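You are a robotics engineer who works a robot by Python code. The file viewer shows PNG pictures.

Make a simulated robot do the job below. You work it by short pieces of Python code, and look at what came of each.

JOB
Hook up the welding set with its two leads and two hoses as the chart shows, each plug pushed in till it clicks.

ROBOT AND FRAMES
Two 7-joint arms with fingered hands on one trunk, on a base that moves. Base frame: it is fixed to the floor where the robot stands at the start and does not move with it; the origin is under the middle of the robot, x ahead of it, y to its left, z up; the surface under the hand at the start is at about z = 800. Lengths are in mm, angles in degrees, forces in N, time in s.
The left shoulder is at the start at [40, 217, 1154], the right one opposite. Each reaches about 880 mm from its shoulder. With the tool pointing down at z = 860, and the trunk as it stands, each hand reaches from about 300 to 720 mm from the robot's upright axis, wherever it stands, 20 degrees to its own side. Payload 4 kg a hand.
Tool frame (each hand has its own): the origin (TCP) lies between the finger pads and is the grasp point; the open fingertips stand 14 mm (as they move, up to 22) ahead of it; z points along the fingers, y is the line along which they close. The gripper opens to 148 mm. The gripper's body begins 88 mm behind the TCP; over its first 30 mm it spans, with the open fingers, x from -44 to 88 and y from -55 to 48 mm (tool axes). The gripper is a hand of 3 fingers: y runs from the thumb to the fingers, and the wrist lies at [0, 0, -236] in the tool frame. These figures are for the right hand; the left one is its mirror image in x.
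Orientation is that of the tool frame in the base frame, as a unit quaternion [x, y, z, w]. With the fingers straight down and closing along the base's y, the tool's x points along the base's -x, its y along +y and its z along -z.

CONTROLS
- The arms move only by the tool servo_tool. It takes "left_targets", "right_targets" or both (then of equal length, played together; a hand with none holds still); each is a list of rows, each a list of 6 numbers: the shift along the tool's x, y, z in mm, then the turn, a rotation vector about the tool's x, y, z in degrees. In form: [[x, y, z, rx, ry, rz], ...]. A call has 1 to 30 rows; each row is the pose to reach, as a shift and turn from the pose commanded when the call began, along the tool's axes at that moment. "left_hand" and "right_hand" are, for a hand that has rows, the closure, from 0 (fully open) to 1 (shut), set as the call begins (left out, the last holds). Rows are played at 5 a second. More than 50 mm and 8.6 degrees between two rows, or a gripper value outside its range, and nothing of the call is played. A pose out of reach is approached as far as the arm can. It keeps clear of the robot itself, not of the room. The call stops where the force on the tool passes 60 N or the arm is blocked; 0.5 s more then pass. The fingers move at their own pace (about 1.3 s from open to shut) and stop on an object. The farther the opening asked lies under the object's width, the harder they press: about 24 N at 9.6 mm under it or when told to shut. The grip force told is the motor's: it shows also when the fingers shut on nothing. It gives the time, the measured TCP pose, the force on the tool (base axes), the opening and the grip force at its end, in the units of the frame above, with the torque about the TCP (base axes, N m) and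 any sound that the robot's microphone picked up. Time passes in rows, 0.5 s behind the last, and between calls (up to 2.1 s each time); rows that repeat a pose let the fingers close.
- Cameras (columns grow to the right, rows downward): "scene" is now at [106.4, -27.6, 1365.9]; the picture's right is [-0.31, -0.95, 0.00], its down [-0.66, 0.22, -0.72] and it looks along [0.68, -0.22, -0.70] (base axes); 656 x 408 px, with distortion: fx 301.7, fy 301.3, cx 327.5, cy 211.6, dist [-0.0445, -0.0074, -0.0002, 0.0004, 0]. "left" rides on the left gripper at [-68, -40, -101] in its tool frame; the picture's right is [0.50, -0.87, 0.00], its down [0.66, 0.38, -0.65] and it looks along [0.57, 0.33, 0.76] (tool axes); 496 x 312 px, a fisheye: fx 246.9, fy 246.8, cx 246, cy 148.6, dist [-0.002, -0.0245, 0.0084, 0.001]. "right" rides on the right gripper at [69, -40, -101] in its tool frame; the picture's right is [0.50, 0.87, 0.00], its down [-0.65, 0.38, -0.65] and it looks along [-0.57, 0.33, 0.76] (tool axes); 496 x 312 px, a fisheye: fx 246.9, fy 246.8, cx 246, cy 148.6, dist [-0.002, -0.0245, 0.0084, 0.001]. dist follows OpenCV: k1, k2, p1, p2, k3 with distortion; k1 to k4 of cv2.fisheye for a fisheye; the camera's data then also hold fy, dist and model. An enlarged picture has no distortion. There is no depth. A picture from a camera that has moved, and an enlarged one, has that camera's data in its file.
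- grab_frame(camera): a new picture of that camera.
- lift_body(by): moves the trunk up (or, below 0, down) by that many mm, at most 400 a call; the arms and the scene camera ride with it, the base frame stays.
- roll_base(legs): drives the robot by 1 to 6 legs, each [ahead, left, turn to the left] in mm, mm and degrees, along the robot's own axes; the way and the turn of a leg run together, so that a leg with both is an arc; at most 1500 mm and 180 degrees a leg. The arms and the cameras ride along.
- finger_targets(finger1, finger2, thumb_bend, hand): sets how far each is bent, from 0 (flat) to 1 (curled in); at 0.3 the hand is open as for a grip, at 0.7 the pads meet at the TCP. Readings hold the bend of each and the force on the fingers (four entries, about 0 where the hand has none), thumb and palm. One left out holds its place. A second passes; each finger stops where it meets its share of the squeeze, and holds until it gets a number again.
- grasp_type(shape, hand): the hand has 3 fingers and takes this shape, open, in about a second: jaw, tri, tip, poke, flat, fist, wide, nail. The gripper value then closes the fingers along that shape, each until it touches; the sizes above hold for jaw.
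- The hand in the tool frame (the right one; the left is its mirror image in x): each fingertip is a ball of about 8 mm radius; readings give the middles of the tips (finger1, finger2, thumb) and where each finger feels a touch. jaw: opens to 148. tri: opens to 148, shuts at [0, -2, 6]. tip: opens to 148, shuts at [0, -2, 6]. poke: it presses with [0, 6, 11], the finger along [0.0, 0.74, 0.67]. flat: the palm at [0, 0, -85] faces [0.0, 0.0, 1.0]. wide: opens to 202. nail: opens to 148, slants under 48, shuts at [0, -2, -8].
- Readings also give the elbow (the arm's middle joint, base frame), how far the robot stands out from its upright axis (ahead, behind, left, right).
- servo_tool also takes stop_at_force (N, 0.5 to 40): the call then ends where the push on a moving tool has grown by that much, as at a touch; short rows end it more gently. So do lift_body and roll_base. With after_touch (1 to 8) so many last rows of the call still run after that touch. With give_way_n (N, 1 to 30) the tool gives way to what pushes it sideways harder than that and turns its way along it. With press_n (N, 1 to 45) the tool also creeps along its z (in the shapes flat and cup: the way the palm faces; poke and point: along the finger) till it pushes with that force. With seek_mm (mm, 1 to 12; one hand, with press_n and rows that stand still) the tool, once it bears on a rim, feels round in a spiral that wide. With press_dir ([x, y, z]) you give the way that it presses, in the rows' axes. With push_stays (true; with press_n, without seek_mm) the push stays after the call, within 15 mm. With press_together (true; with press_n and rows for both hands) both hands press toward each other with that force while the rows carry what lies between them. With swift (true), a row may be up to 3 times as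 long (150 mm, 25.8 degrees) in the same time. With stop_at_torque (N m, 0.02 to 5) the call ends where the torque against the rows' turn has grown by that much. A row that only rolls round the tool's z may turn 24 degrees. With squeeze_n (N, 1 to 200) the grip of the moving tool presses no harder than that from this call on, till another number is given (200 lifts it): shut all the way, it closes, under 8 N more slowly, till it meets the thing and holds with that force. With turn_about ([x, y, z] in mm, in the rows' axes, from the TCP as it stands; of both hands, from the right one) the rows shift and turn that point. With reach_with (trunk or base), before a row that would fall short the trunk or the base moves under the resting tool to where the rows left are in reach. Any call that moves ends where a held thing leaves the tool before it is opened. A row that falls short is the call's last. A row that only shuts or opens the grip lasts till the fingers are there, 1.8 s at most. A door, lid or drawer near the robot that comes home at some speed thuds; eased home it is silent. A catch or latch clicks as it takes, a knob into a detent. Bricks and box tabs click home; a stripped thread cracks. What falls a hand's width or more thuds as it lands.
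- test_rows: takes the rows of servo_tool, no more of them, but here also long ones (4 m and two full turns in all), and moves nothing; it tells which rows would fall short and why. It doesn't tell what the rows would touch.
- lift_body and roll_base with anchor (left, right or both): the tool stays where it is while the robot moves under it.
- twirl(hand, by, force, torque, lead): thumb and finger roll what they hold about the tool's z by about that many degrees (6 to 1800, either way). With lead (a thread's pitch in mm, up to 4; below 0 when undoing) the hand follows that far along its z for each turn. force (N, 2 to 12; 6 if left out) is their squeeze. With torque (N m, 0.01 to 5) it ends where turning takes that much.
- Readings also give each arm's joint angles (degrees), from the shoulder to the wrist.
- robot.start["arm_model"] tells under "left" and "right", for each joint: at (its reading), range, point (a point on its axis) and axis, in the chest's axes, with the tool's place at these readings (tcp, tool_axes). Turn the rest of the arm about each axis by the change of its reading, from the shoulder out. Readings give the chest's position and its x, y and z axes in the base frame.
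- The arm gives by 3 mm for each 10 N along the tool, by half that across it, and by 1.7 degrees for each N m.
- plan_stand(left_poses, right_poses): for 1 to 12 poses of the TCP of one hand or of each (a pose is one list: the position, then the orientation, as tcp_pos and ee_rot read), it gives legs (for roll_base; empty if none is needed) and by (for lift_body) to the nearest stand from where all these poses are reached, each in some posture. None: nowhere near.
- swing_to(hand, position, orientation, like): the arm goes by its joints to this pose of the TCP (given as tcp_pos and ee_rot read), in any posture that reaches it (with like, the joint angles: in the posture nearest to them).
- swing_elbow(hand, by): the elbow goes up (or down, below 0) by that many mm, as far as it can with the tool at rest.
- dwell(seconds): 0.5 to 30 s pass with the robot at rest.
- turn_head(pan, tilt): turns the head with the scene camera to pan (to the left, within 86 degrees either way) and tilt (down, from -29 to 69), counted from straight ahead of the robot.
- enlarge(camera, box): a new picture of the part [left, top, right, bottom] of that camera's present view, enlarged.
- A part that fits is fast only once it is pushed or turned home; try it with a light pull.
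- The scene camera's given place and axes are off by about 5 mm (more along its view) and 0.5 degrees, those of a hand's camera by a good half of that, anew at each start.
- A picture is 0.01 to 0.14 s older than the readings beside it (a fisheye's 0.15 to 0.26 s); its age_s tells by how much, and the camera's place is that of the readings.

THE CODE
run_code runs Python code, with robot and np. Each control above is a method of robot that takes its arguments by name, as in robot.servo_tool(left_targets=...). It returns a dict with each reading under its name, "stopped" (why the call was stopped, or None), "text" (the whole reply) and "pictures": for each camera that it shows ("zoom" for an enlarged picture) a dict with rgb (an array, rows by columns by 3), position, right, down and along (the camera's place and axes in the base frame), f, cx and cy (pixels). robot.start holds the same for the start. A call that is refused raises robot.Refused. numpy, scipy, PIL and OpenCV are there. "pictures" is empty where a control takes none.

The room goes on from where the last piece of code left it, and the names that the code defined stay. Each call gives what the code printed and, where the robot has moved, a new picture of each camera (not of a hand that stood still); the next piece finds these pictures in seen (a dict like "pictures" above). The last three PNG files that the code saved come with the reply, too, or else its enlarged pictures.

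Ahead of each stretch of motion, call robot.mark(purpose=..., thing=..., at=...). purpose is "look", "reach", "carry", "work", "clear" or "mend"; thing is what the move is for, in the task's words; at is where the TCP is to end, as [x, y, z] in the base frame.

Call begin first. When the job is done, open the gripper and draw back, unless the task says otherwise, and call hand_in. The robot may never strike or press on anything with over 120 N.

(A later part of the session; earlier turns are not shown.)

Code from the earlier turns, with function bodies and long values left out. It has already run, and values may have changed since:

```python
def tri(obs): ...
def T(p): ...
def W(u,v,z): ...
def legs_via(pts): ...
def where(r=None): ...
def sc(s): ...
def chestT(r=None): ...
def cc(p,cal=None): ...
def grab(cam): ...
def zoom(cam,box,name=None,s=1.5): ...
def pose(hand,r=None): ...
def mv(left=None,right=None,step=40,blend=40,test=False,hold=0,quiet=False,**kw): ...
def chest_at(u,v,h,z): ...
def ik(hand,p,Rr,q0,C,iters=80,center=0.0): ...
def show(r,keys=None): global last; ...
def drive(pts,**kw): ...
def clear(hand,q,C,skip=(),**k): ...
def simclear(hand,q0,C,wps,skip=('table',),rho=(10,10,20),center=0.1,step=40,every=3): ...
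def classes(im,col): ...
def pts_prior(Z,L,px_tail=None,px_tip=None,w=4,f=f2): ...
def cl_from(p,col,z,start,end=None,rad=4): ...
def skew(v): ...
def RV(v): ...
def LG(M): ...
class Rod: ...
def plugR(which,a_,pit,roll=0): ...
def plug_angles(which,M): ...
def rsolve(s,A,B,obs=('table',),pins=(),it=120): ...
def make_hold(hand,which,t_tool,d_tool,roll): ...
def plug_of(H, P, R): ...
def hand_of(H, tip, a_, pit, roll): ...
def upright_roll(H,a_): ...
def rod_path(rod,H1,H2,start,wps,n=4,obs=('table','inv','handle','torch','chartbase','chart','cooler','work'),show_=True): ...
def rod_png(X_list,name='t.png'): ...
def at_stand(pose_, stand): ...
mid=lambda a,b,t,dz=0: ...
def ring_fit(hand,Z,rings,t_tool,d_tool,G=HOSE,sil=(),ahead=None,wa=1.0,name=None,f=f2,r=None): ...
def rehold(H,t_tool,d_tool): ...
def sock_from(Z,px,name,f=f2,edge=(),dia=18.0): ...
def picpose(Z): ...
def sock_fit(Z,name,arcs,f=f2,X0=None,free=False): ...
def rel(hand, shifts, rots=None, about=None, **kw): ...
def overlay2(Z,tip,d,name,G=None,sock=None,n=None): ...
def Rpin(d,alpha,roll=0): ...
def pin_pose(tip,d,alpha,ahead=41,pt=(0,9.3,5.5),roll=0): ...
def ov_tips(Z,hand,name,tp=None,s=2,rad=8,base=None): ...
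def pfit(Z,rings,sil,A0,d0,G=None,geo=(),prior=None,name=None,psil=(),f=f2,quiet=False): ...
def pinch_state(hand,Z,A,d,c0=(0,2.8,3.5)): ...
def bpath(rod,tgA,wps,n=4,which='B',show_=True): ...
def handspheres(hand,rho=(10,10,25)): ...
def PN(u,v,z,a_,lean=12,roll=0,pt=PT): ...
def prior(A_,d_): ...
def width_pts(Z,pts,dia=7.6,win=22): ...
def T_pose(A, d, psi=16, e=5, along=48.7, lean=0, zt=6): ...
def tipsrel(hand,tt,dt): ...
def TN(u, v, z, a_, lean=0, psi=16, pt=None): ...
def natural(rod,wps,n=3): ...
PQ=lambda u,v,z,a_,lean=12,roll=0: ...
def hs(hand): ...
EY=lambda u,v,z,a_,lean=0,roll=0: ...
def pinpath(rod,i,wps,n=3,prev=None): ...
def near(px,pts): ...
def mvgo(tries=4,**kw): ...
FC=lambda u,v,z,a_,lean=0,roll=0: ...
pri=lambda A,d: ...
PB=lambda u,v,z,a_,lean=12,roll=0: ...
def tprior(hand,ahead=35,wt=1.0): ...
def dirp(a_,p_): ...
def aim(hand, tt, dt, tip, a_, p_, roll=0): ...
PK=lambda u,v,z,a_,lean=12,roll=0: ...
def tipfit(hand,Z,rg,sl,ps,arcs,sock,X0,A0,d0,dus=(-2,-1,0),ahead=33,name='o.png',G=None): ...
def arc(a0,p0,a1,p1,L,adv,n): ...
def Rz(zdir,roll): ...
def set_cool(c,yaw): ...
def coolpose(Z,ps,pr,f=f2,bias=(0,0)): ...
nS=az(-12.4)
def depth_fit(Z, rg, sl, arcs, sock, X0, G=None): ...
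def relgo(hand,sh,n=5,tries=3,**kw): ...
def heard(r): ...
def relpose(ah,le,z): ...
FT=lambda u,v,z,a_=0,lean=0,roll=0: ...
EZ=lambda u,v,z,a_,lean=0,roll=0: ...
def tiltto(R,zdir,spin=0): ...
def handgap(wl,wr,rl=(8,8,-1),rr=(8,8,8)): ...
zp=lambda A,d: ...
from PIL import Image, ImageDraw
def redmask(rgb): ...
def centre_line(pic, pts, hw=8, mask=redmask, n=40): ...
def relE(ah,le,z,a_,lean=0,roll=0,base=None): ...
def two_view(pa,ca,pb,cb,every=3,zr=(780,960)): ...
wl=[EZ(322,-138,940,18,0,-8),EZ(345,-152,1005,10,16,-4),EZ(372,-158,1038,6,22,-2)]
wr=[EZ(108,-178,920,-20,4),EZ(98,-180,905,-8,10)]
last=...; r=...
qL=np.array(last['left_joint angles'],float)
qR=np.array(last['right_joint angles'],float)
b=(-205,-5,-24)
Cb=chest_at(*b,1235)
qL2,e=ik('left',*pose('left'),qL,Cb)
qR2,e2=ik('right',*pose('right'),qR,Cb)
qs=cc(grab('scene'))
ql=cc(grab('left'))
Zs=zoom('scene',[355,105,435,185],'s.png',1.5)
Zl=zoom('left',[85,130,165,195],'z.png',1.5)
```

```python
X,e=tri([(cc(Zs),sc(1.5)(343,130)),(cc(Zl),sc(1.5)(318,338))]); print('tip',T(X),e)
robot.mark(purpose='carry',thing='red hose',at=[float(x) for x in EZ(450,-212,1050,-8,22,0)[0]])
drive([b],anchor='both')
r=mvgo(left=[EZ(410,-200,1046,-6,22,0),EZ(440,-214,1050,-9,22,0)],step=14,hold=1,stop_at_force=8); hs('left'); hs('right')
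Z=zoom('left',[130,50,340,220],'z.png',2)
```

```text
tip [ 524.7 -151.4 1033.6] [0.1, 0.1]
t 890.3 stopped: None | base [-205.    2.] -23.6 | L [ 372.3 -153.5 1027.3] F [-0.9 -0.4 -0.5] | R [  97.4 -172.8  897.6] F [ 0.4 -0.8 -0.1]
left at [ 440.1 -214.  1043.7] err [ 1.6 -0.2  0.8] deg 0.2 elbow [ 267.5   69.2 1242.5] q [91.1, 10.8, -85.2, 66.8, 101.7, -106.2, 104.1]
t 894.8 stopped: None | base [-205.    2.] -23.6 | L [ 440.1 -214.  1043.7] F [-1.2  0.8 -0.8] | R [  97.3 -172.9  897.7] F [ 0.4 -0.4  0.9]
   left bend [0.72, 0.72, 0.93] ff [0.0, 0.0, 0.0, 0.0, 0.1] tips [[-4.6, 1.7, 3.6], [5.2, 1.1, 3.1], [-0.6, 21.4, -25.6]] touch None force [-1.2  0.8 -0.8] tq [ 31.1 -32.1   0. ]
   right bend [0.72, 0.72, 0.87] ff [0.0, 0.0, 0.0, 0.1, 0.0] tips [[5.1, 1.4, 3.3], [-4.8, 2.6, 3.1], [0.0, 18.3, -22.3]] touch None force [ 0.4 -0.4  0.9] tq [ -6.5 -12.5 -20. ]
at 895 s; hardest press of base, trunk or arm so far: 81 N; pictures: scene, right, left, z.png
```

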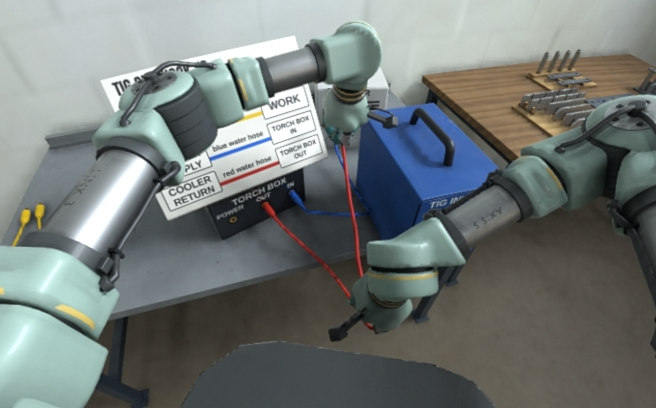

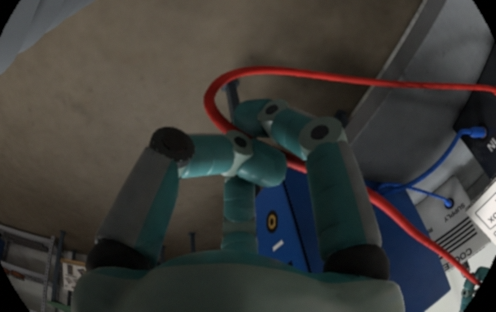

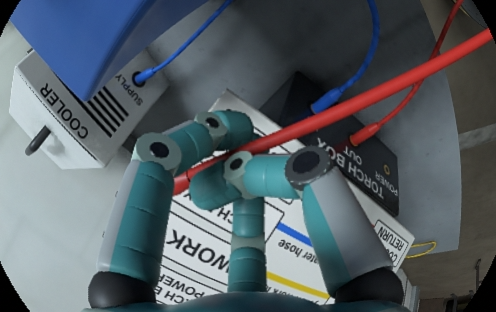

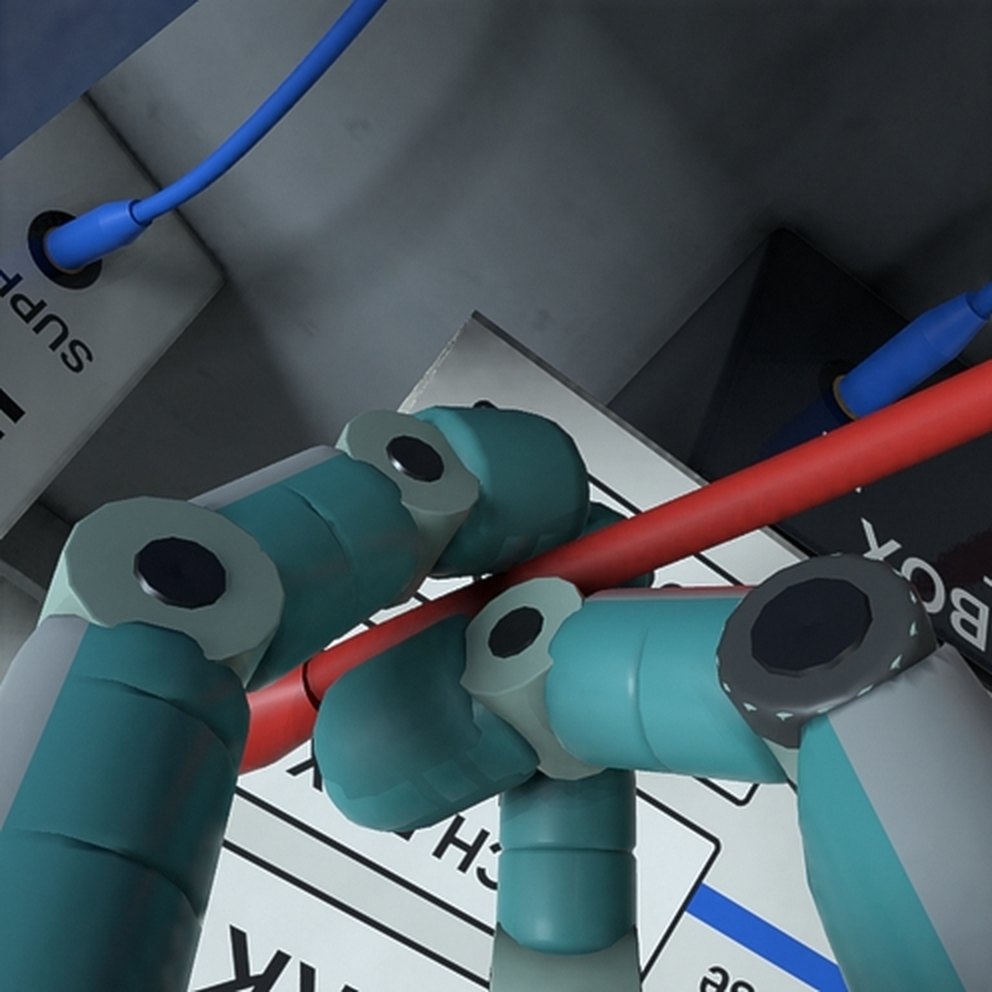

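```python
XR=W(706,-391,861); print(T(nS))
qL=np.array(last['left_joint angles'],float)
keys={'slot':EZ(530,-245,1052,-16,18),'top':EZ(600,-285,1045,-20,14),'down':EZ(635,-340,930,-30,8),'over':EZ(632,-480,880,-50,4),'set':PB(650,-385,811,-22,14),'ins':PB(676,-384,861,-18,15),'push':PB(655,-380,861,-14,21)}
for bb in [(-80,-430,-21),(-75,-400,-45),(-75,-400,-60),(-70,-330,-60),(-75,-480,-50),(-60,-250,-60)]:
  for zc in (1235,1320):
    Cb=chest_at(*bb,zc); q=qL.copy(); row=[]
    for k,(p,Rr) in keys.items():
        q,e=ik('left',p,Rr,q,Cb,center=0.1); c=clear('left',q,Cb,skip=('table',),rho=(18,18,-1)); row.append('%s %d%s/%s%s'%(k,c[0][0],c[0][1][:3],c[0][2][:4],'!%d'%e if e>2 else ''))
    print(bb,zc,row)
```

```text
[ 1.  -0.2  0. ]
(-80, -430, -21) 1235 ['slot 13inv/fing', 'top 32inv/thum', 'down 3inv/cam', 'over -5wor/fing', 'set -22inv/fore', 'ins 13coo/fing', 'push -1inv/fore']
(-80, -430, -21) 1320 ['slot 13inv/fing', 'top 32inv/thum', 'down 3inv/cam', 'over -12inv/cam!11', 'set -14inv/fore', 'ins 13coo/fing', 'push 3inv/fore']
(-75, -400, -45) 1235 ['slot 13inv/fing', 'top 32inv/thum', 'down 3inv/cam', 'over -5wor/fing', 'set 5inv/fore', 'ins 13coo/fing', 'push 7inv/fore']
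(-75, -400, -45) 1320 ['slot 13inv/fing', 'top 32inv/thum', 'down 3inv/cam', 'over -5wor/fing', 'set 6inv/fore', 'ins 13coo/fing', 'push 7inv/fore']
(-75, -400, -60) 1235 ['slot 13inv/fing', 'top 32inv/thum', 'down 3inv/cam', 'over -5wor/fing', 'set 9inv/cam', 'ins 13coo/fing', 'push 7inv/fore']
(-75, -400, -60) 1320 ['slot 13inv/fing', 'top 32inv/thum', 'down 3inv/cam', 'over -5wor/fing', 'set 9inv/cam', 'ins 13coo/fing', 'push 7inv/fore']
(-70, -330, -60) 1235 ['slot 13inv/fing', 'top 32inv/thum', 'down 3inv/cam', 'over -5wor/fing', 'set 9inv/cam', 'ins 13coo/fing', 'push 7inv/fore']
(-70, -330, -60) 1320 ['slot 13inv/fing', 'top 32inv/thum', 'down 3inv/cam', 'over -5wor/fing', 'set 9inv/cam', 'ins 13coo/fing', 'push 7inv/fore']
(-75, -480, -50) 1235 ['slot 13inv/fing', 'top 32inv/thum', 'down 3inv/cam', 'over -5wor/fing', 'set 5inv/fore', 'ins 13coo/fing', 'push 7inv/fore']
(-75, -480, -50) 1320 ['slot 13inv/fing', 'top 32inv/thum', 'down 3inv/cam', 'over -5wor/fing', 'set 9inv/cam', 'ins 13coo/fing', 'push 7inv/fore']
(-60, -250, -60) 1235 ['slot 13inv/fing', 'top 32inv/thum', 'down 3inv/cam', 'over -5wor/fing', 'set 9inv/cam', 'ins 13coo/fing', 'push 7inv/fore']
(-60, -250, -60) 1320 ['slot 13inv/fing', 'top 32inv/thum', 'down 3inv/cam', 'over -5wor/fing', 'set 9inv/cam', 'ins 13coo/fing', 'push 7inv/fore']
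at 895 s; hardest press of base, trunk or arm so far: 81 N; pictures: none, as the robot has not moved
```

```python
last=robot.finger_targets(thumb_bend=0.87,hand='left'); hs('left')
r=mvgo(left=[EZ(470,-224,1054,-12,21,0)],step=10,hold=1,stop_at_force=5); hs('left'); hs('right')
Z=zoom('left',[130,50,340,220],'z.png',2)
```

```text
left bend [0.72, 0.72, 0.9] ff [0.0, 0.1, 0.1, 0.0, 0.0] tips [[-4.6, 1.7, 3.6], [5.2, 1.1, 3.1], [-0.9, 18.9, -20.2]] touch None force [-0.6  0.3 -1.3] tq [  0.   0. -20.]
left at [ 467.6 -225.  1048.1] err [-0.8 -1.3  1.1] deg 0.1 elbow [ 260.5   47.2 1243.9] q [90.6, 7.3, -82.2, 54.8, 100.0, -103.2, 91.1]
t 898.8 stopped: None | base [-205.    2.] -23.6 | L [ 467.6 -225.  1048.1] F [-2.3  0.3 -1.2] | R [  97.4 -173.   897.8] F [ 0.6 -0.5  0.5]
   left bend [0.72, 0.72, 0.86] ff [0.0, 0.1, 0.0, 0.1, 0.4] tips [[-4.6, 1.7, 3.6], [5.2, 1.1, 3.1], [0.7, 17.2, -23.1]] touch None force [-2.3  0.3 -1.2] tq [-16.1 -15.6  10. ]
   right bend [0.72, 0.72, 0.91] ff [0.0, 0.0, 0.1, 0.0, 0.0] tips [[5.1, 1.4, 3.3], [-4.8, 2.6, 3.1], [0.3, 19.7, -20.6]] touch None force [ 0.6 -0.5  0.5] tq [-25.6 -18.6 -20. ]
at 900 s; hardest press of base, trunk or arm so far: 81 N; pictures: scene, left, z.png
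```

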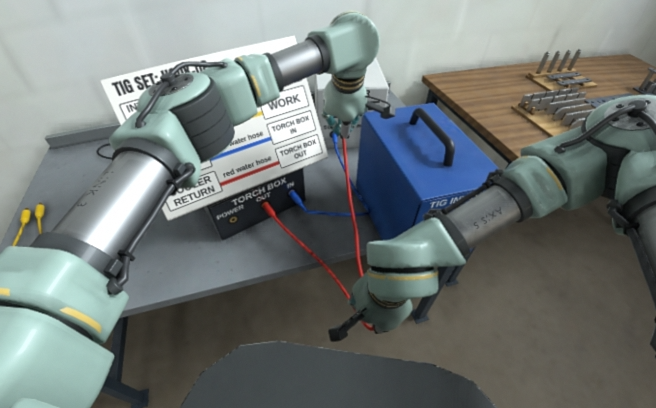

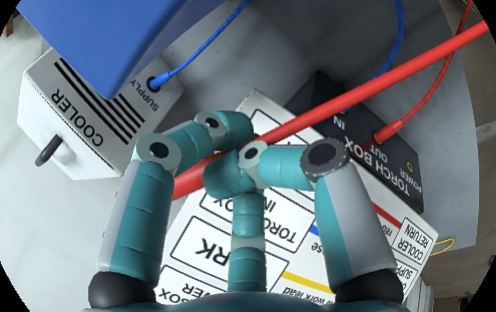

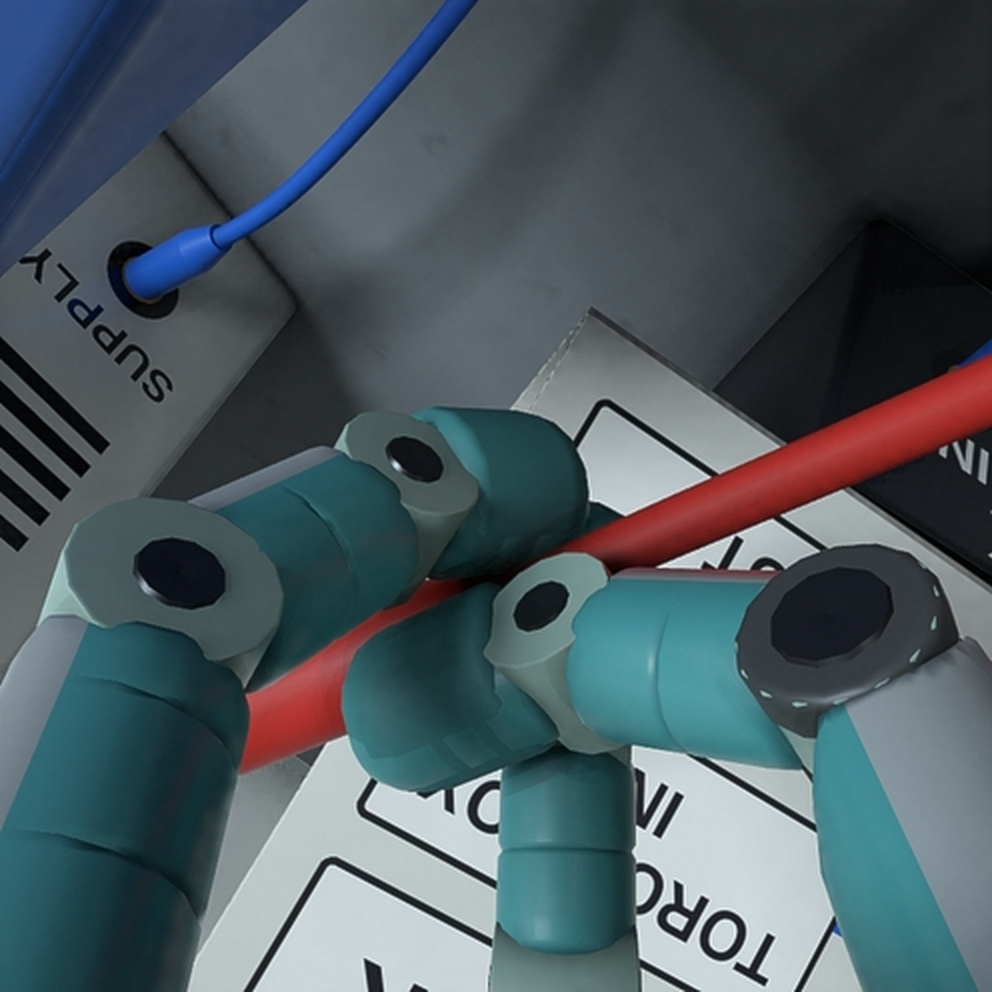

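```python
park=relE(345,-250,1000,0,0)
robot.mark(purpose='clear',thing='red hose',at=[float(x) for x in park[0]])
last=robot.finger_targets(finger1=0.58,finger2=0.58,hand='right')
P,R=pose('right')
r=mvgo(right=[(P+W(-5,0,65),R),park],step=35,blend=30); hs('left')
C=chestT(last); qL=np.array(last['left_joint angles'],float)
for bb in [(-205,-100,-30),(-195,-230,-42),(-140,-310,-50),(-80,-350,-56)]:
    Cb=chest_at(*bb,1235); qL,e=ik('left',*pose('left'),qL,Cb,center=0.1); print(bb,qL.round(),round(e),clear('left',qL,Cb,skip=('table',),rho=(8,8,-1)))
```

```text
right at [  97.1 -174.4  901.6] err [ 89.5 189.1 -92.4] deg 18.6 elbow [  47.7 -419.7 1263.3] q [96.9, 13.5, -119.8, 131.9, -137.9, 80.0, -94.7]
  ( stopped in row 2 (left hand): the held thing left the tool;  )
right at [  93.7 -179.8  906.4] err [ 86.1 183.7 -87.6] deg 17.8 elbow [  43.6 -420.5 1266.1] q [97.6, 14.9, -119.7, 132.8, -136.9, 79.8, -94.9]
  ( stopped in row 3 (left hand): the held thing left the tool;  )
right at [   6.7 -364.5  995.5] err [-0.8 -1.   1.5] deg 0.2 elbow [-171.6 -557.  1331.1] q [118.5, 53.6, -126.3, 138.5, -112.2, 82.1, -124.5]
t 909.5 stopped: None | base [-205.    2.] -23.6 | L [ 466.4 -224.9 1047. ] F [ 0.9 -0.3 -0.2] | R [   6.7 -364.5  995.5] F [ 0.2  0.4 -0.1]
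   left bend [0.71, 0.72, 0.97] ff [0.0, 0.0, 0.1, 0.0, 1.5] tips [[-6.4, 2.2, 3.9], [4.2, 1.1, 2.2], [-0.1, 24.8, -26.3]] touch [None, None, [4.0, 24.1, -18.5]] force [ 0.9 -0.3 -0.2] tq [-38.7 -43.6   0. ]
(-205, -100, -30) [  89.   33.  -84.   84.  103. -107.  101.] 0 [(39, 'inv', 'finger'), (92, 'chart', 'finger'), (92, 'handle', 'cam')]
(-195, -230, -42) [  89.   72.  -83.  111.  106. -107.  103.] 0 [(39, 'inv', 'finger'), (92, 'chart', 'finger'), (92, 'handle', 'cam')]
(-140, -310, -50) [  90.  100.  -83.  131.  108. -106.  102.] 0 [(39, 'inv', 'finger'), (92, 'chart', 'finger'), (92, 'handle', 'cam')]
(-80, -350, -56) [  93.  122.  -83.  143.  111. -107.  100.] 10 [(42, 'inv', 'finger'), (86, 'chart', 'finger'), (93, 'handle', 'cam')]
at 910 s; hardest press of base, trunk or arm so far: 81 N; pictures: scene, right
```

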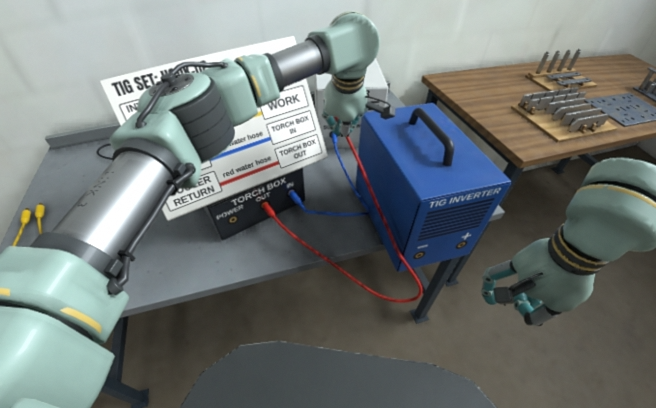

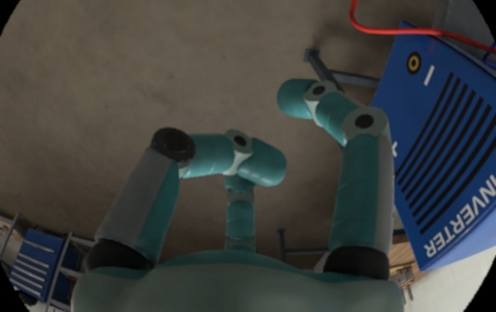

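```python
Z=zoom('left',[130,50,340,220],'z0.png',2)
robot.mark(purpose='carry',thing='red hose plug',at=[float(x) for x in EZ(635,-360,900,-30,4)[0]])
for k in range(3):
    okk=drive([(-170,-230,-42)],anchor='left')
    if not last['stopped'] or 'left the tool' not in last['stopped']: break
last=robot.turn_head(pan=35,tilt=45)
hs('left')
Z=zoom('left',[130,50,340,220],'z.png',2)
```

```text
t 911.9 stopped: stopped in leg 1: the held thing left the tool; the commanded pose is now the measured one | base [-207.   -1.] -24.0 | L [ 465.9 -225.  1046.6] F [-0.7  0.1 -0.3] | R [   6.4 -365.6  995. ] F [-0.   0.4  0.5]
Traceback (most recent call last):
  File "code506", line 4, in <module>
    okk=drive([(-170,-230,-42)],anchor='left')
  File "code46", line 12, in drive
    r=robot.roll_base(legs=legs_via(pts),**kw); show(r); return ok(r)
                                                                ~~^^^
  File "code46", line 9, in ok
    if r['stopped']: raise RuntimeError(r['stopped'])
                     ^^^^^^^^^^^^^^^^^^^^^^^^^^^^^^^^
RuntimeError: stopped in leg 1: the held thing left the tool; the commanded pose is now the measured one
at 912 s; hardest press of base, trunk or arm so far: 81 N; pictures: scene, left, z0.png
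```

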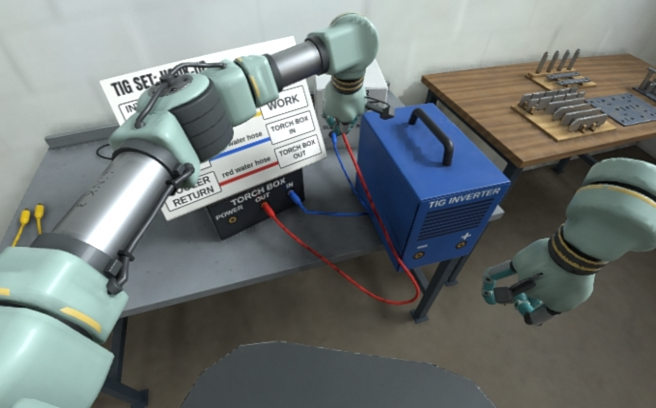

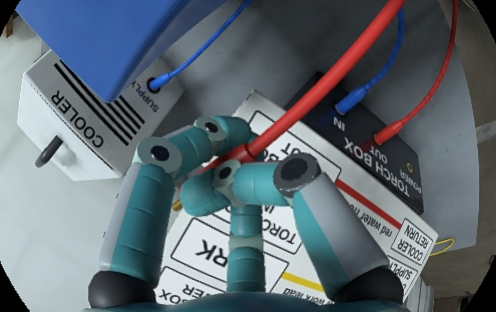

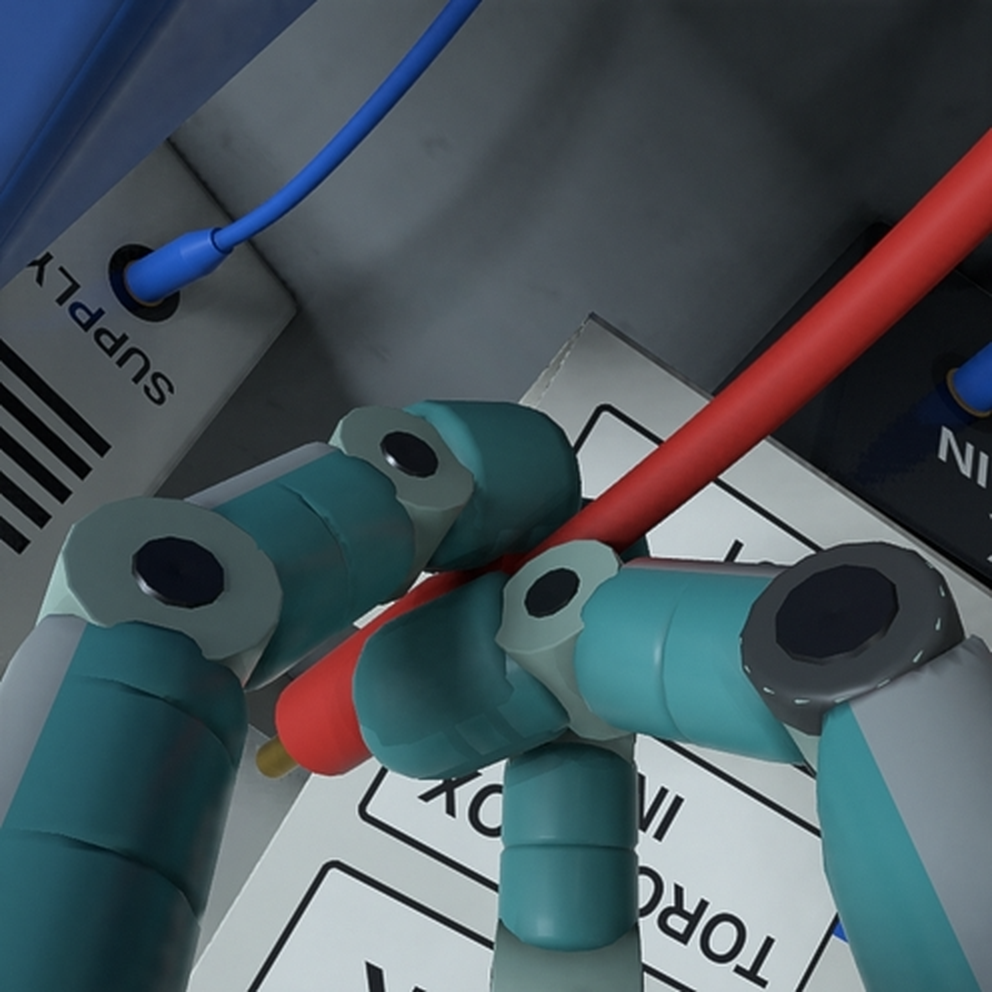

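```python
hs('left')
Z=zoom('left',[130,50,340,220],'z.png',2)
```

```text
left bend [0.72, 0.73, 0.95] ff [0.0, 0.0, 0.0, 0.0, 2.0] tips [[-1.6, 2.8, 3.1], [3.6, 1.8, 2.1], [-0.3, 24.3, -28.9]] touch [None, None, [4.3, 21.9, -21.2]] force [-0.7  0.1 -0.3] tq [-38.1 -12.   20. ]
at 915 s; hardest press of base, trunk or arm so far: 81 N; pictures: z.png
```

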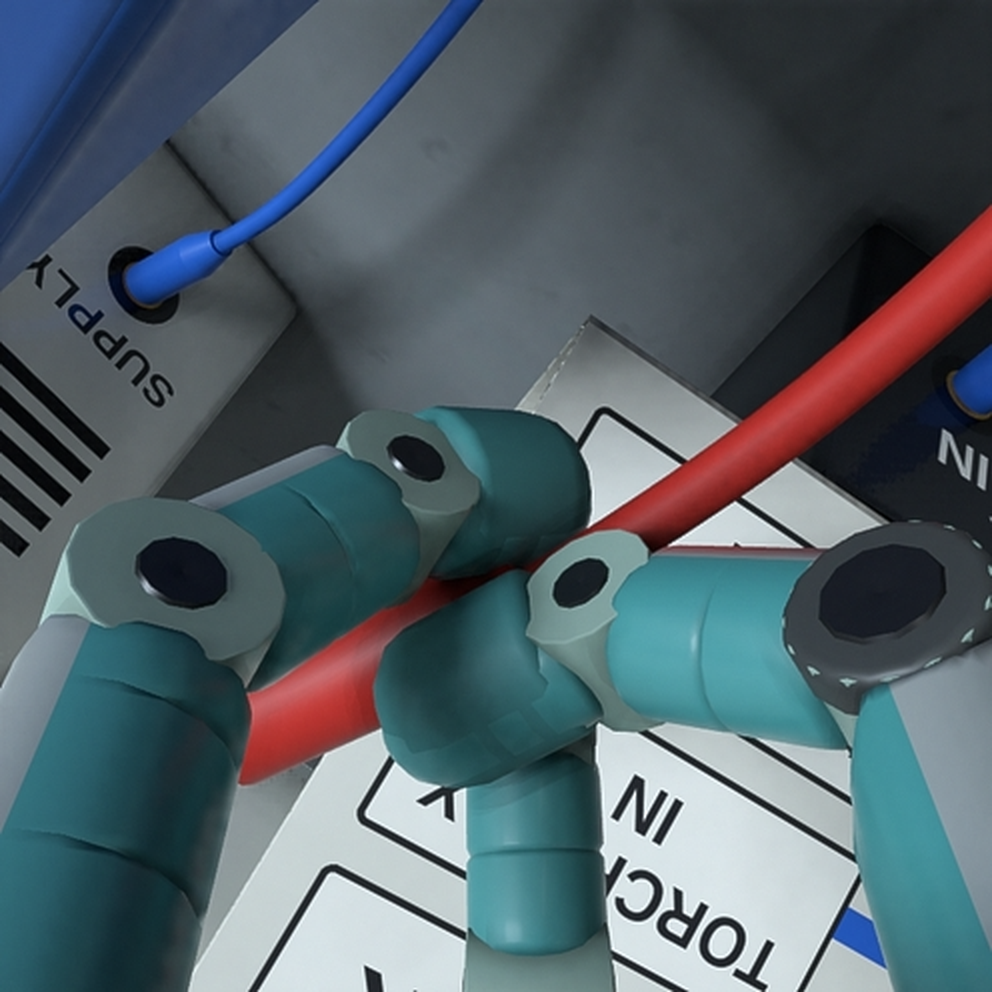

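```python
def drivego(pts,tries=6,**kw):
    for k in range(tries):
        r=robot.roll_base(legs=legs_via(pts),**kw); show(r)
        if not r['stopped'] or 'left the tool' not in r['stopped']: break
        here=np.array(where()[0])
        while len(pts)>1 and np.linalg.norm(here-pts[1][:2])<np.linalg.norm(np.array(pts[0][:2])-pts[1][:2]): pts=pts[1:]
    return r
last=robot.finger_targets(thumb_bend=0.855,hand='left'); hs('left')
r=drivego([(-170,-230,-42)],anchor='left',tries=3)
hs('left')
Z=zoom('left',[130,50,340,220],'z.png',2)
```

```text
left bend [0.72, 0.72, 0.86] ff [5.7, 7.4, 0.0, 0.0, 6.8] tips [[-6.4, -0.6, 2.6], [3.6, -0.9, 2.6], [0.2, 8.0, -19.5]] touch [[-4.8, 2.1, -1.9], [2.9, 2.4, -1.8], [0.4, 7.4, -10.5]] force [-0.4 -0.1  0.4] tq [ 15.6 -16.1  20. ]
t 922.4 stopped: None | base [-172. -231.] -42.3 | L [ 465.  -230.2 1045.5] F [ 0.8 -0.6  0.6] | R [ -81.7 -644.5  996.7] F [-0.6  0.1 -0.6]
   left bend [0.72, 0.73, 0.81] ff [5.9, 6.4, 0.1, 0.0, 7.3] tips [[-7.2, -1.5, 3.2], [2.6, -1.1, 2.6], [0.7, 9.2, -19.9]] touch [[-5.8, 1.0, -2.5], [1.9, 0.4, -3.1], [-0.8, 5.2, -12.1]] force [ 0.8 -0.6  0.6] tq [ 18.6 -25.6  20. ]
at 922 s; hardest press of base, trunk or arm so far: 81 N; pictures: scene, right, left, z.png
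```

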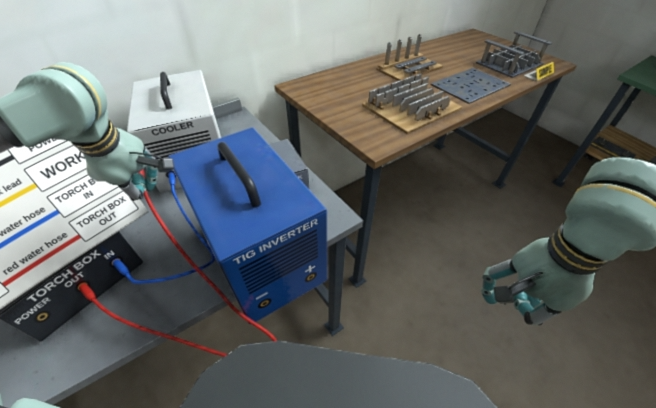

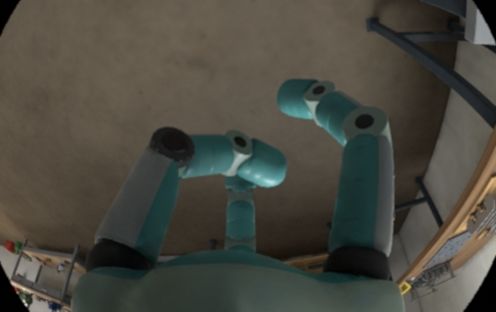

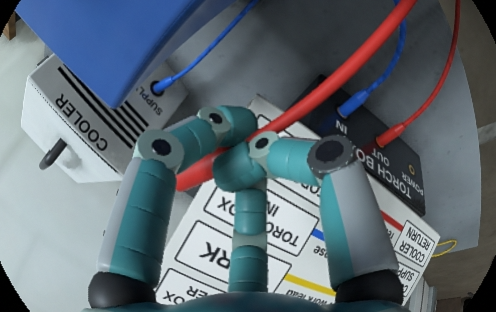

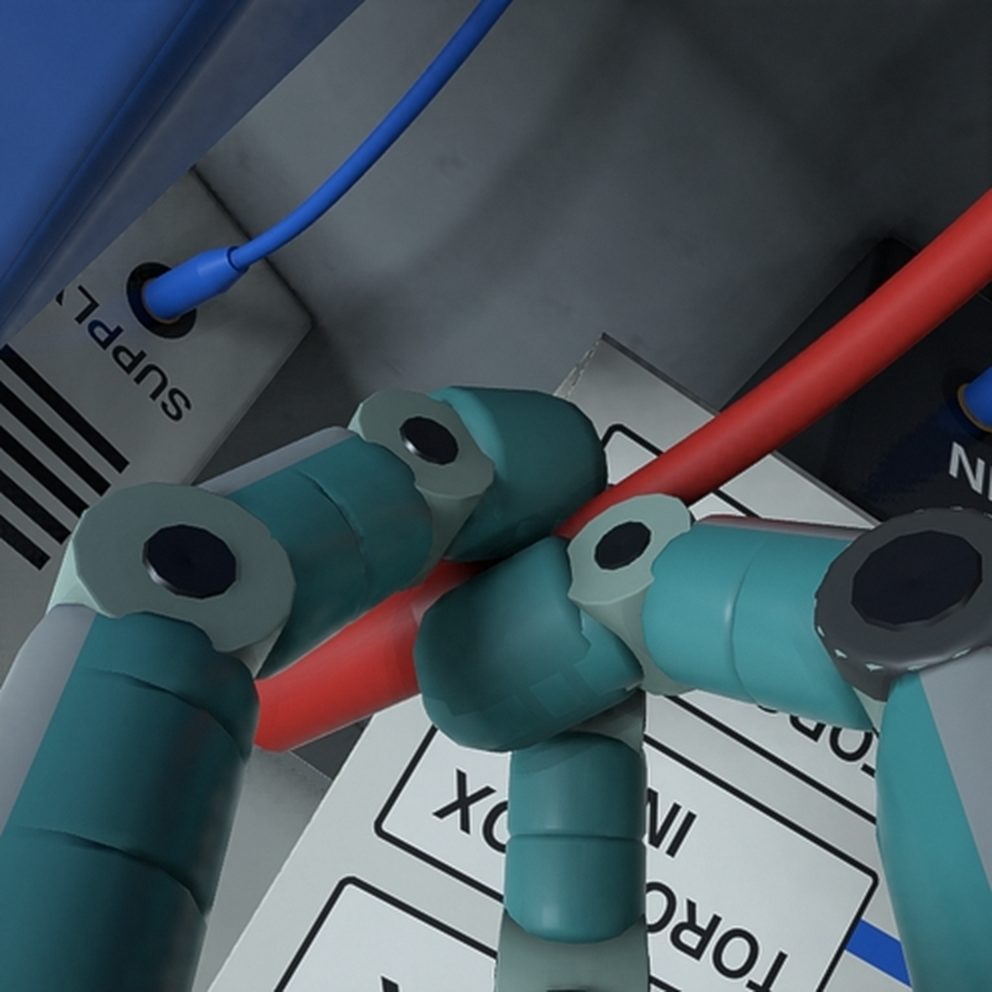

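```python
C=chestT(last); qL=np.array(last['left_joint angles'],float)
w1=[EZ(528,-240,1056,-16,20),EZ(596,-272,1050,-20,17),EZ(630,-292,1005,-22,12),EZ(638,-312,950,-25,8)]
q1=simclear('left',qL,C,w1,rho=(8,8,-1),every=1,step=30)
for bb in [(-125,-290,-49),(-82,-345,-55)]:
    Cb=chest_at(*bb,1235); q1,e=ik('left',*w1[-1],q1,Cb,center=0.1); print(bb,q1.round(),round(e),clear('left',q1,Cb,skip=('table',),rho=(8,8,-1)))
w2=[EZ(640,-350,890,-30,5),EZ(636,-420,860,-42,2),EZ(632,-440,850,-45,0),EZ(634,-375,825,-20,2)]
q2=simclear('left',q1,Cb,w2,rho=(8,8,-1),every=1,step=30)
Lp=grab('left'); Image.fromarray(Lp['rgb']).resize((1240,780),Image.LANCZOS).save('l.png')
```

```text
0 tcp [ 477. -229. 1048.] err 0 q [  91.   73.  -85.  115.  107. -107.  104.] mg 29 elb [ 337.   63. 1239.] [(36, 'inv', 'finger'), (85, 'chart', 'finger')]
1 tcp [ 505. -236. 1049.] err 0 q [  91.   71.  -84.  107.  107. -105.   97.] mg 37 elb [ 342.   51. 1237.] [(31, 'inv', 'finger'), (65, 'chart', 'finger')]
2 tcp [ 533. -244. 1048.] err 0 q [  90.   68.  -83.   99.  107. -104.   89.] mg 45 elb [ 350.   34. 1236.] [(23, 'inv', 'finger'), (49, 'chart', 'finger')]
3 tcp [ 559. -255. 1046.] err 0 q [  89.   64.  -82.   90.  108. -103.   82.] mg 54 elb [ 357.   12. 1235.] [(28, 'inv', 'finger'), (35, 'chart', 'finger')]
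4 tcp [ 585. -267. 1039.] err 0 q [  89.   60.  -82.   80.  108. -102.   74.] mg 56 elb [ 364.  -14. 1232.] [(36, 'inv', 'thumb'), (37, 'chart', 'finger')]
5 tcp [ 606. -279. 1024.] err 0 q [  87.   55.  -81.   69.  108. -101.   66.] mg 56 elb [ 370.  -45. 1226.] [(40, 'inv', 'thumb'), (52, 'chart', 'finger')]
6 tcp [ 621. -289. 1001.] err 0 q [ 85.  50. -80.  59. 109. -99.  59.] mg 55 elb [ 373.  -76. 1216.] [(31, 'inv', 'cam'), (60, 'chart', 'body')]
7 tcp [ 630. -299.  976.] err 0 q [ 83.  45. -79.  48. 109. -98.  52.] mg 46 elb [ 373. -108. 1206.] [(13, 'inv', 'cam'), (63, 'cooler', 'finger')]
8 tcp [ 634. -307.  954.] err 0 q [ 82.  41. -79.  40. 108. -97.  46.] mg 38 elb [ 370. -134. 1197.] [(7, 'inv', 'cam'), (56, 'cooler', 'finger')]
9 tcp [ 635. -311.  944.] err 0 q [ 81.  38. -79.  34. 108. -96.  42.] mg 32 elb [ 368. -151. 1192.] [(9, 'inv', 'cam'), (53, 'cooler', 'finger')]
worst (7, 'inv', 'cam', 8)
(-125, -290, -49) [ 76.  67. -80.  73. 110. -94.  58.] 0 [(9, 'inv', 'cam'), (53, 'cooler', 'finger'), (74, 'chart', 'fore')]
(-82, -345, -55) [ 71.  88. -81.  93. 110. -87.  61.] 0 [(9, 'inv', 'cam'), (53, 'cooler', 'finger'), (73, 'chart', 'fore')]
0 tcp [ 636. -318.  932.] err 0 q [ 70.  87. -82.  91. 109. -86.  60.] mg 53 elb [ 445.  -85. 1223.] [(10, 'inv', 'cam'), (50, 'cooler', 'finger')]
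1 tcp [ 636. -333.  909.] err 0 q [ 69.  83. -83.  88. 108. -84.  57.] mg 56 elb [ 453. -103. 1213.] [(11, 'inv', 'cam'), (44, 'cooler', 'finger')]
2 tcp [ 636. -351.  889.] err 0 q [ 67.  80. -84.  85. 108. -82.  54.] mg 56 elb [ 461. -124. 1202.] [(11, 'inv', 'cam'), (38, 'cooler', 'finger')]
3 tcp [ 636. -374.  874.] err 0 q [ 67.  76. -84.  81. 108. -82.  51.] mg 56 elb [ 468. -147. 1191.] [(10, 'inv', 'cam'), (31, 'cooler', 'finger')]
4 tcp [ 634. -398.  862.] err 0 q [ 67.  71. -84.  78. 109. -83.  47.] mg 55 elb [ 473. -173. 1181.] [(8, 'inv', 'cam'), (25, 'cooler', 'finger')]
5 tcp [ 631. -422.  849.] err 0 q [ 67.  66. -84.  73. 110. -85.  45.] mg 54 elb [ 476. -200. 1170.] [(6, 'inv', 'cam'), (20, 'cooler', 'finger')]
6 tcp [ 630. -414.  835.] err 0 q [ 65.  67. -85.  72. 109. -83.  49.] mg 55 elb [ 475. -198. 1166.] [(8, 'inv', 'cam'), (25, 'cooler', 'finger')]
7 tcp [ 630. -396.  828.] err 0 q [ 64.  69. -86.  74. 108. -80.  55.] mg 56 elb [ 473. -184. 1168.] [(12, 'inv', 'cam'), (33, 'cooler', 'finger')]
8 tcp [ 630. -381.  822.] err 0 q [ 63.  70. -86.  75. 107. -77.  59.] mg 57 elb [ 471. -173. 1169.] [(16, 'inv', 'cam'), (39, 'cooler', 'finger')]
9 tcp [ 630. -374.  819.] err 0 q [ 62.  71. -86.  76. 107. -76.  62.] mg 57 elb [ 470. -167. 1169.] [(19, 'inv', 'cam'), (43, 'cooler', 'finger')]
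worst (6, 'inv', 'cam', 5)
at 922 s; hardest press of base, trunk or arm so far: 81 N; pictures: l.png
```

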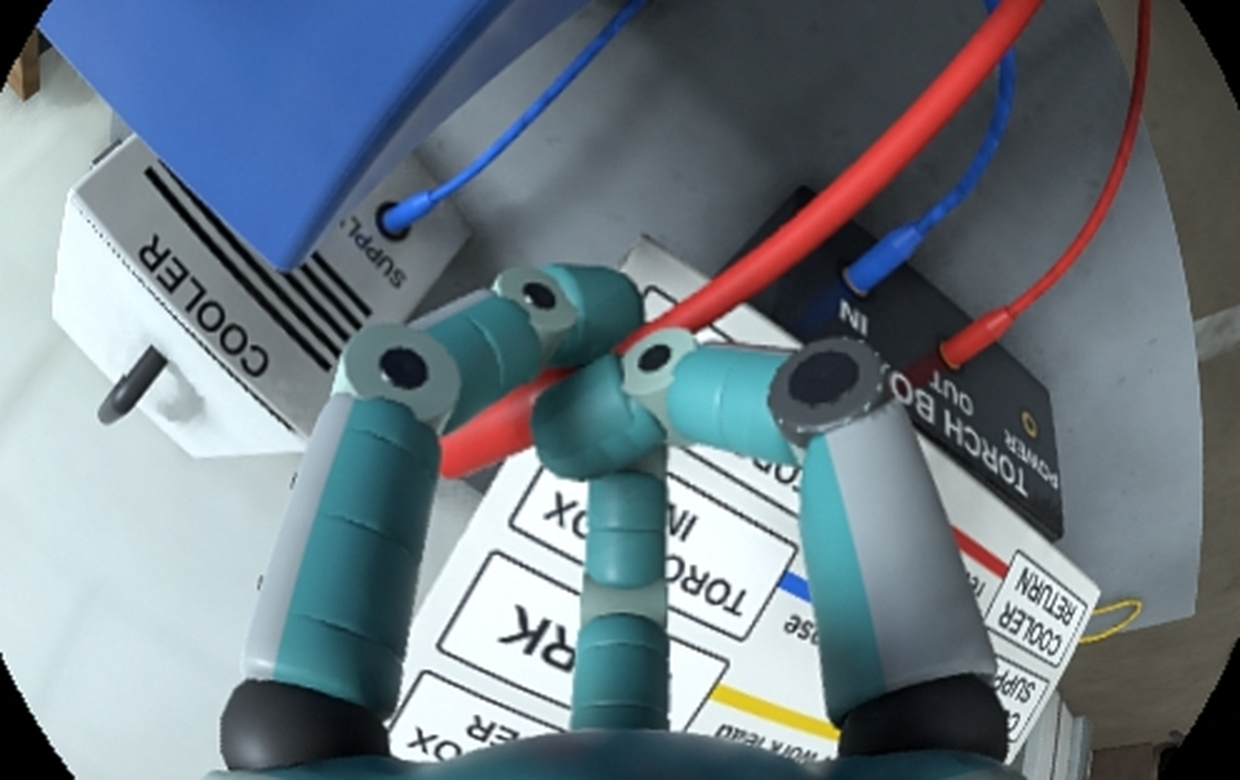

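```python
w1=[EZ(528,-240,1056,-16,20),EZ(598,-268,1050,-17,17),EZ(636,-284,1005,-16,11),EZ(644,-300,950,-16,6)]
q1=simclear('left',qL,C,w1,rho=(8,8,-1),every=0,step=20)
r=mvgo(left=w1,step=22,blend=25,hold=1,tries=1); hs('left')
Lp=grab('left'); Image.fromarray(Lp['rgb']).resize((1240,780),Image.LANCZOS).save('l.png')
```

```text
worst (23, 'inv', 'cam', 11)
left at [ 639.5 -298.   945.4] err [-1.3  1.1  1.8] deg 0.5 elbow [ 368.6 -152.1 1194.7] q [81.7, 38.6, -77.6, 32.4, 108.5, -98.7, 49.9]
t 926.6 stopped: None | base [-172. -231.] -42.3 | L [ 639.5 -298.   945.4] F [ 0.6 -0.2 -0.2] | R [ -81.9 -644.4  996.7] F [ 0.6 -0.5 -1.1]
   left bend [0.72, 0.73, 0.87] ff [4.6, 5.5, 0.1, 0.0, 6.0] tips [[-6.6, -2.9, 2.3], [2.9, -3.3, 0.9], [0.7, 9.2, -19.9]] touch [[-6.5, 2.2, -3.6], [2.0, 1.5, -4.0], [-1.4, 9.3, -11.8]] force [ 0.6 -0.2 -0.2] tq [ -3.5 -22.1 -10. ]
at 927 s; hardest press of base, trunk or arm so far: 81 N; pictures: scene, left, l.png
```

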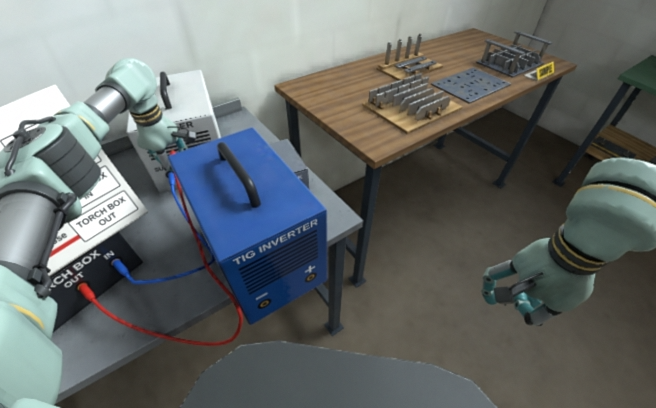

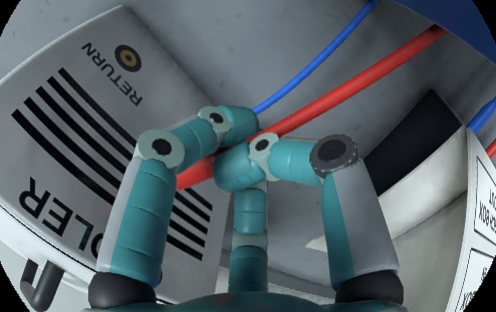

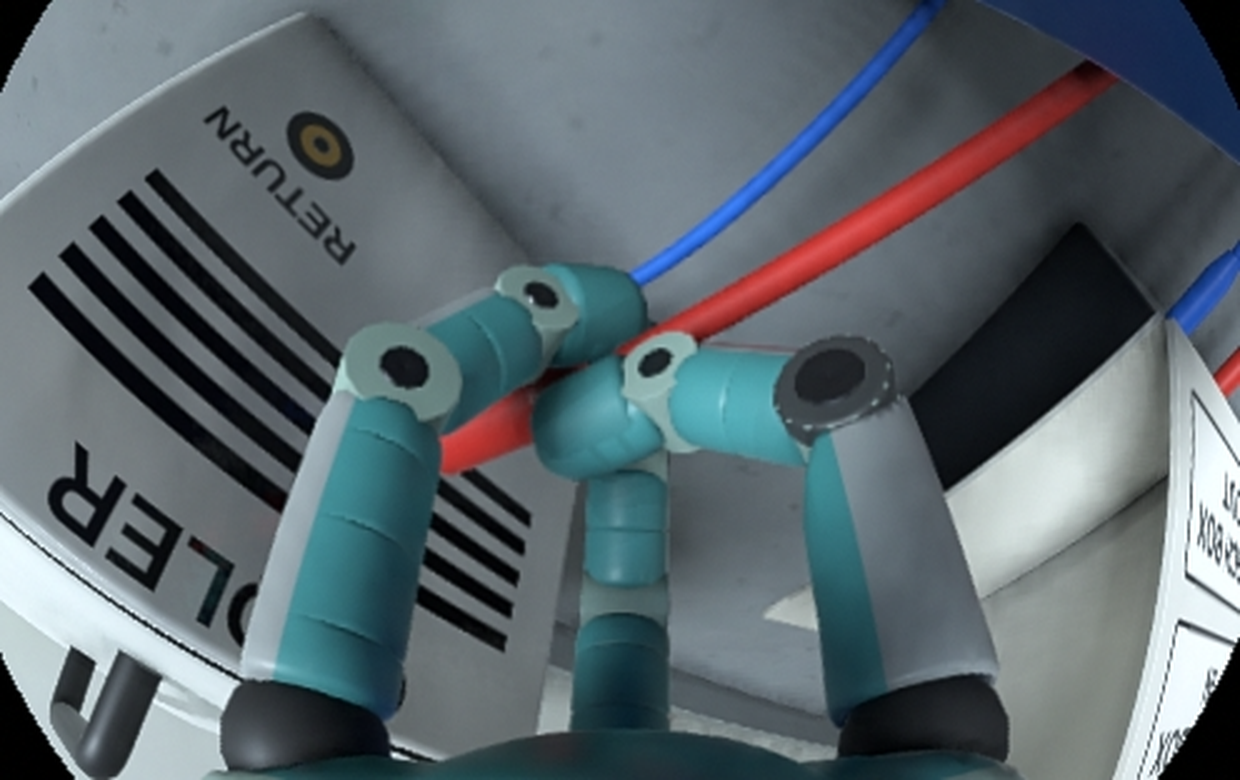

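```python
Zk=zoom('left',[103,33,153,83],'k.png',2)
r=drivego([(-88,-360,-50)],anchor='left',tries=3)
hs('left')
Lp=grab('left'); Image.fromarray(Lp['rgb']).resize((1240,780),Image.LANCZOS).save('l.png')
```

```text
t 931.2 stopped: None | base [ -84. -361.] -50.2 | L [ 636.4 -296.   944.8] F [-0.2  0.2 -0.1] | R [ -54.6 -778.8  994.5] F [ 0.2  0.1 -0.4]
   left bend [0.72, 0.71, 0.92] ff [0.9, 1.4, 0.0, 0.1, 3.9] tips [[-2.5, 2.5, 3.1], [7.1, 1.9, 4.1], [0.0, 3.7, -18.0]] touch [[-1.8, 6.9, -1.5], [4.2, 6.1, -1.5], [1.0, 6.8, -11.0]] force [-0.2  0.2 -0.1] tq [-38.1 -12.   40. ]
at 932 s; hardest press of base, trunk or arm so far: 81 N; pictures: scene, right, left, k.png, l.png
```

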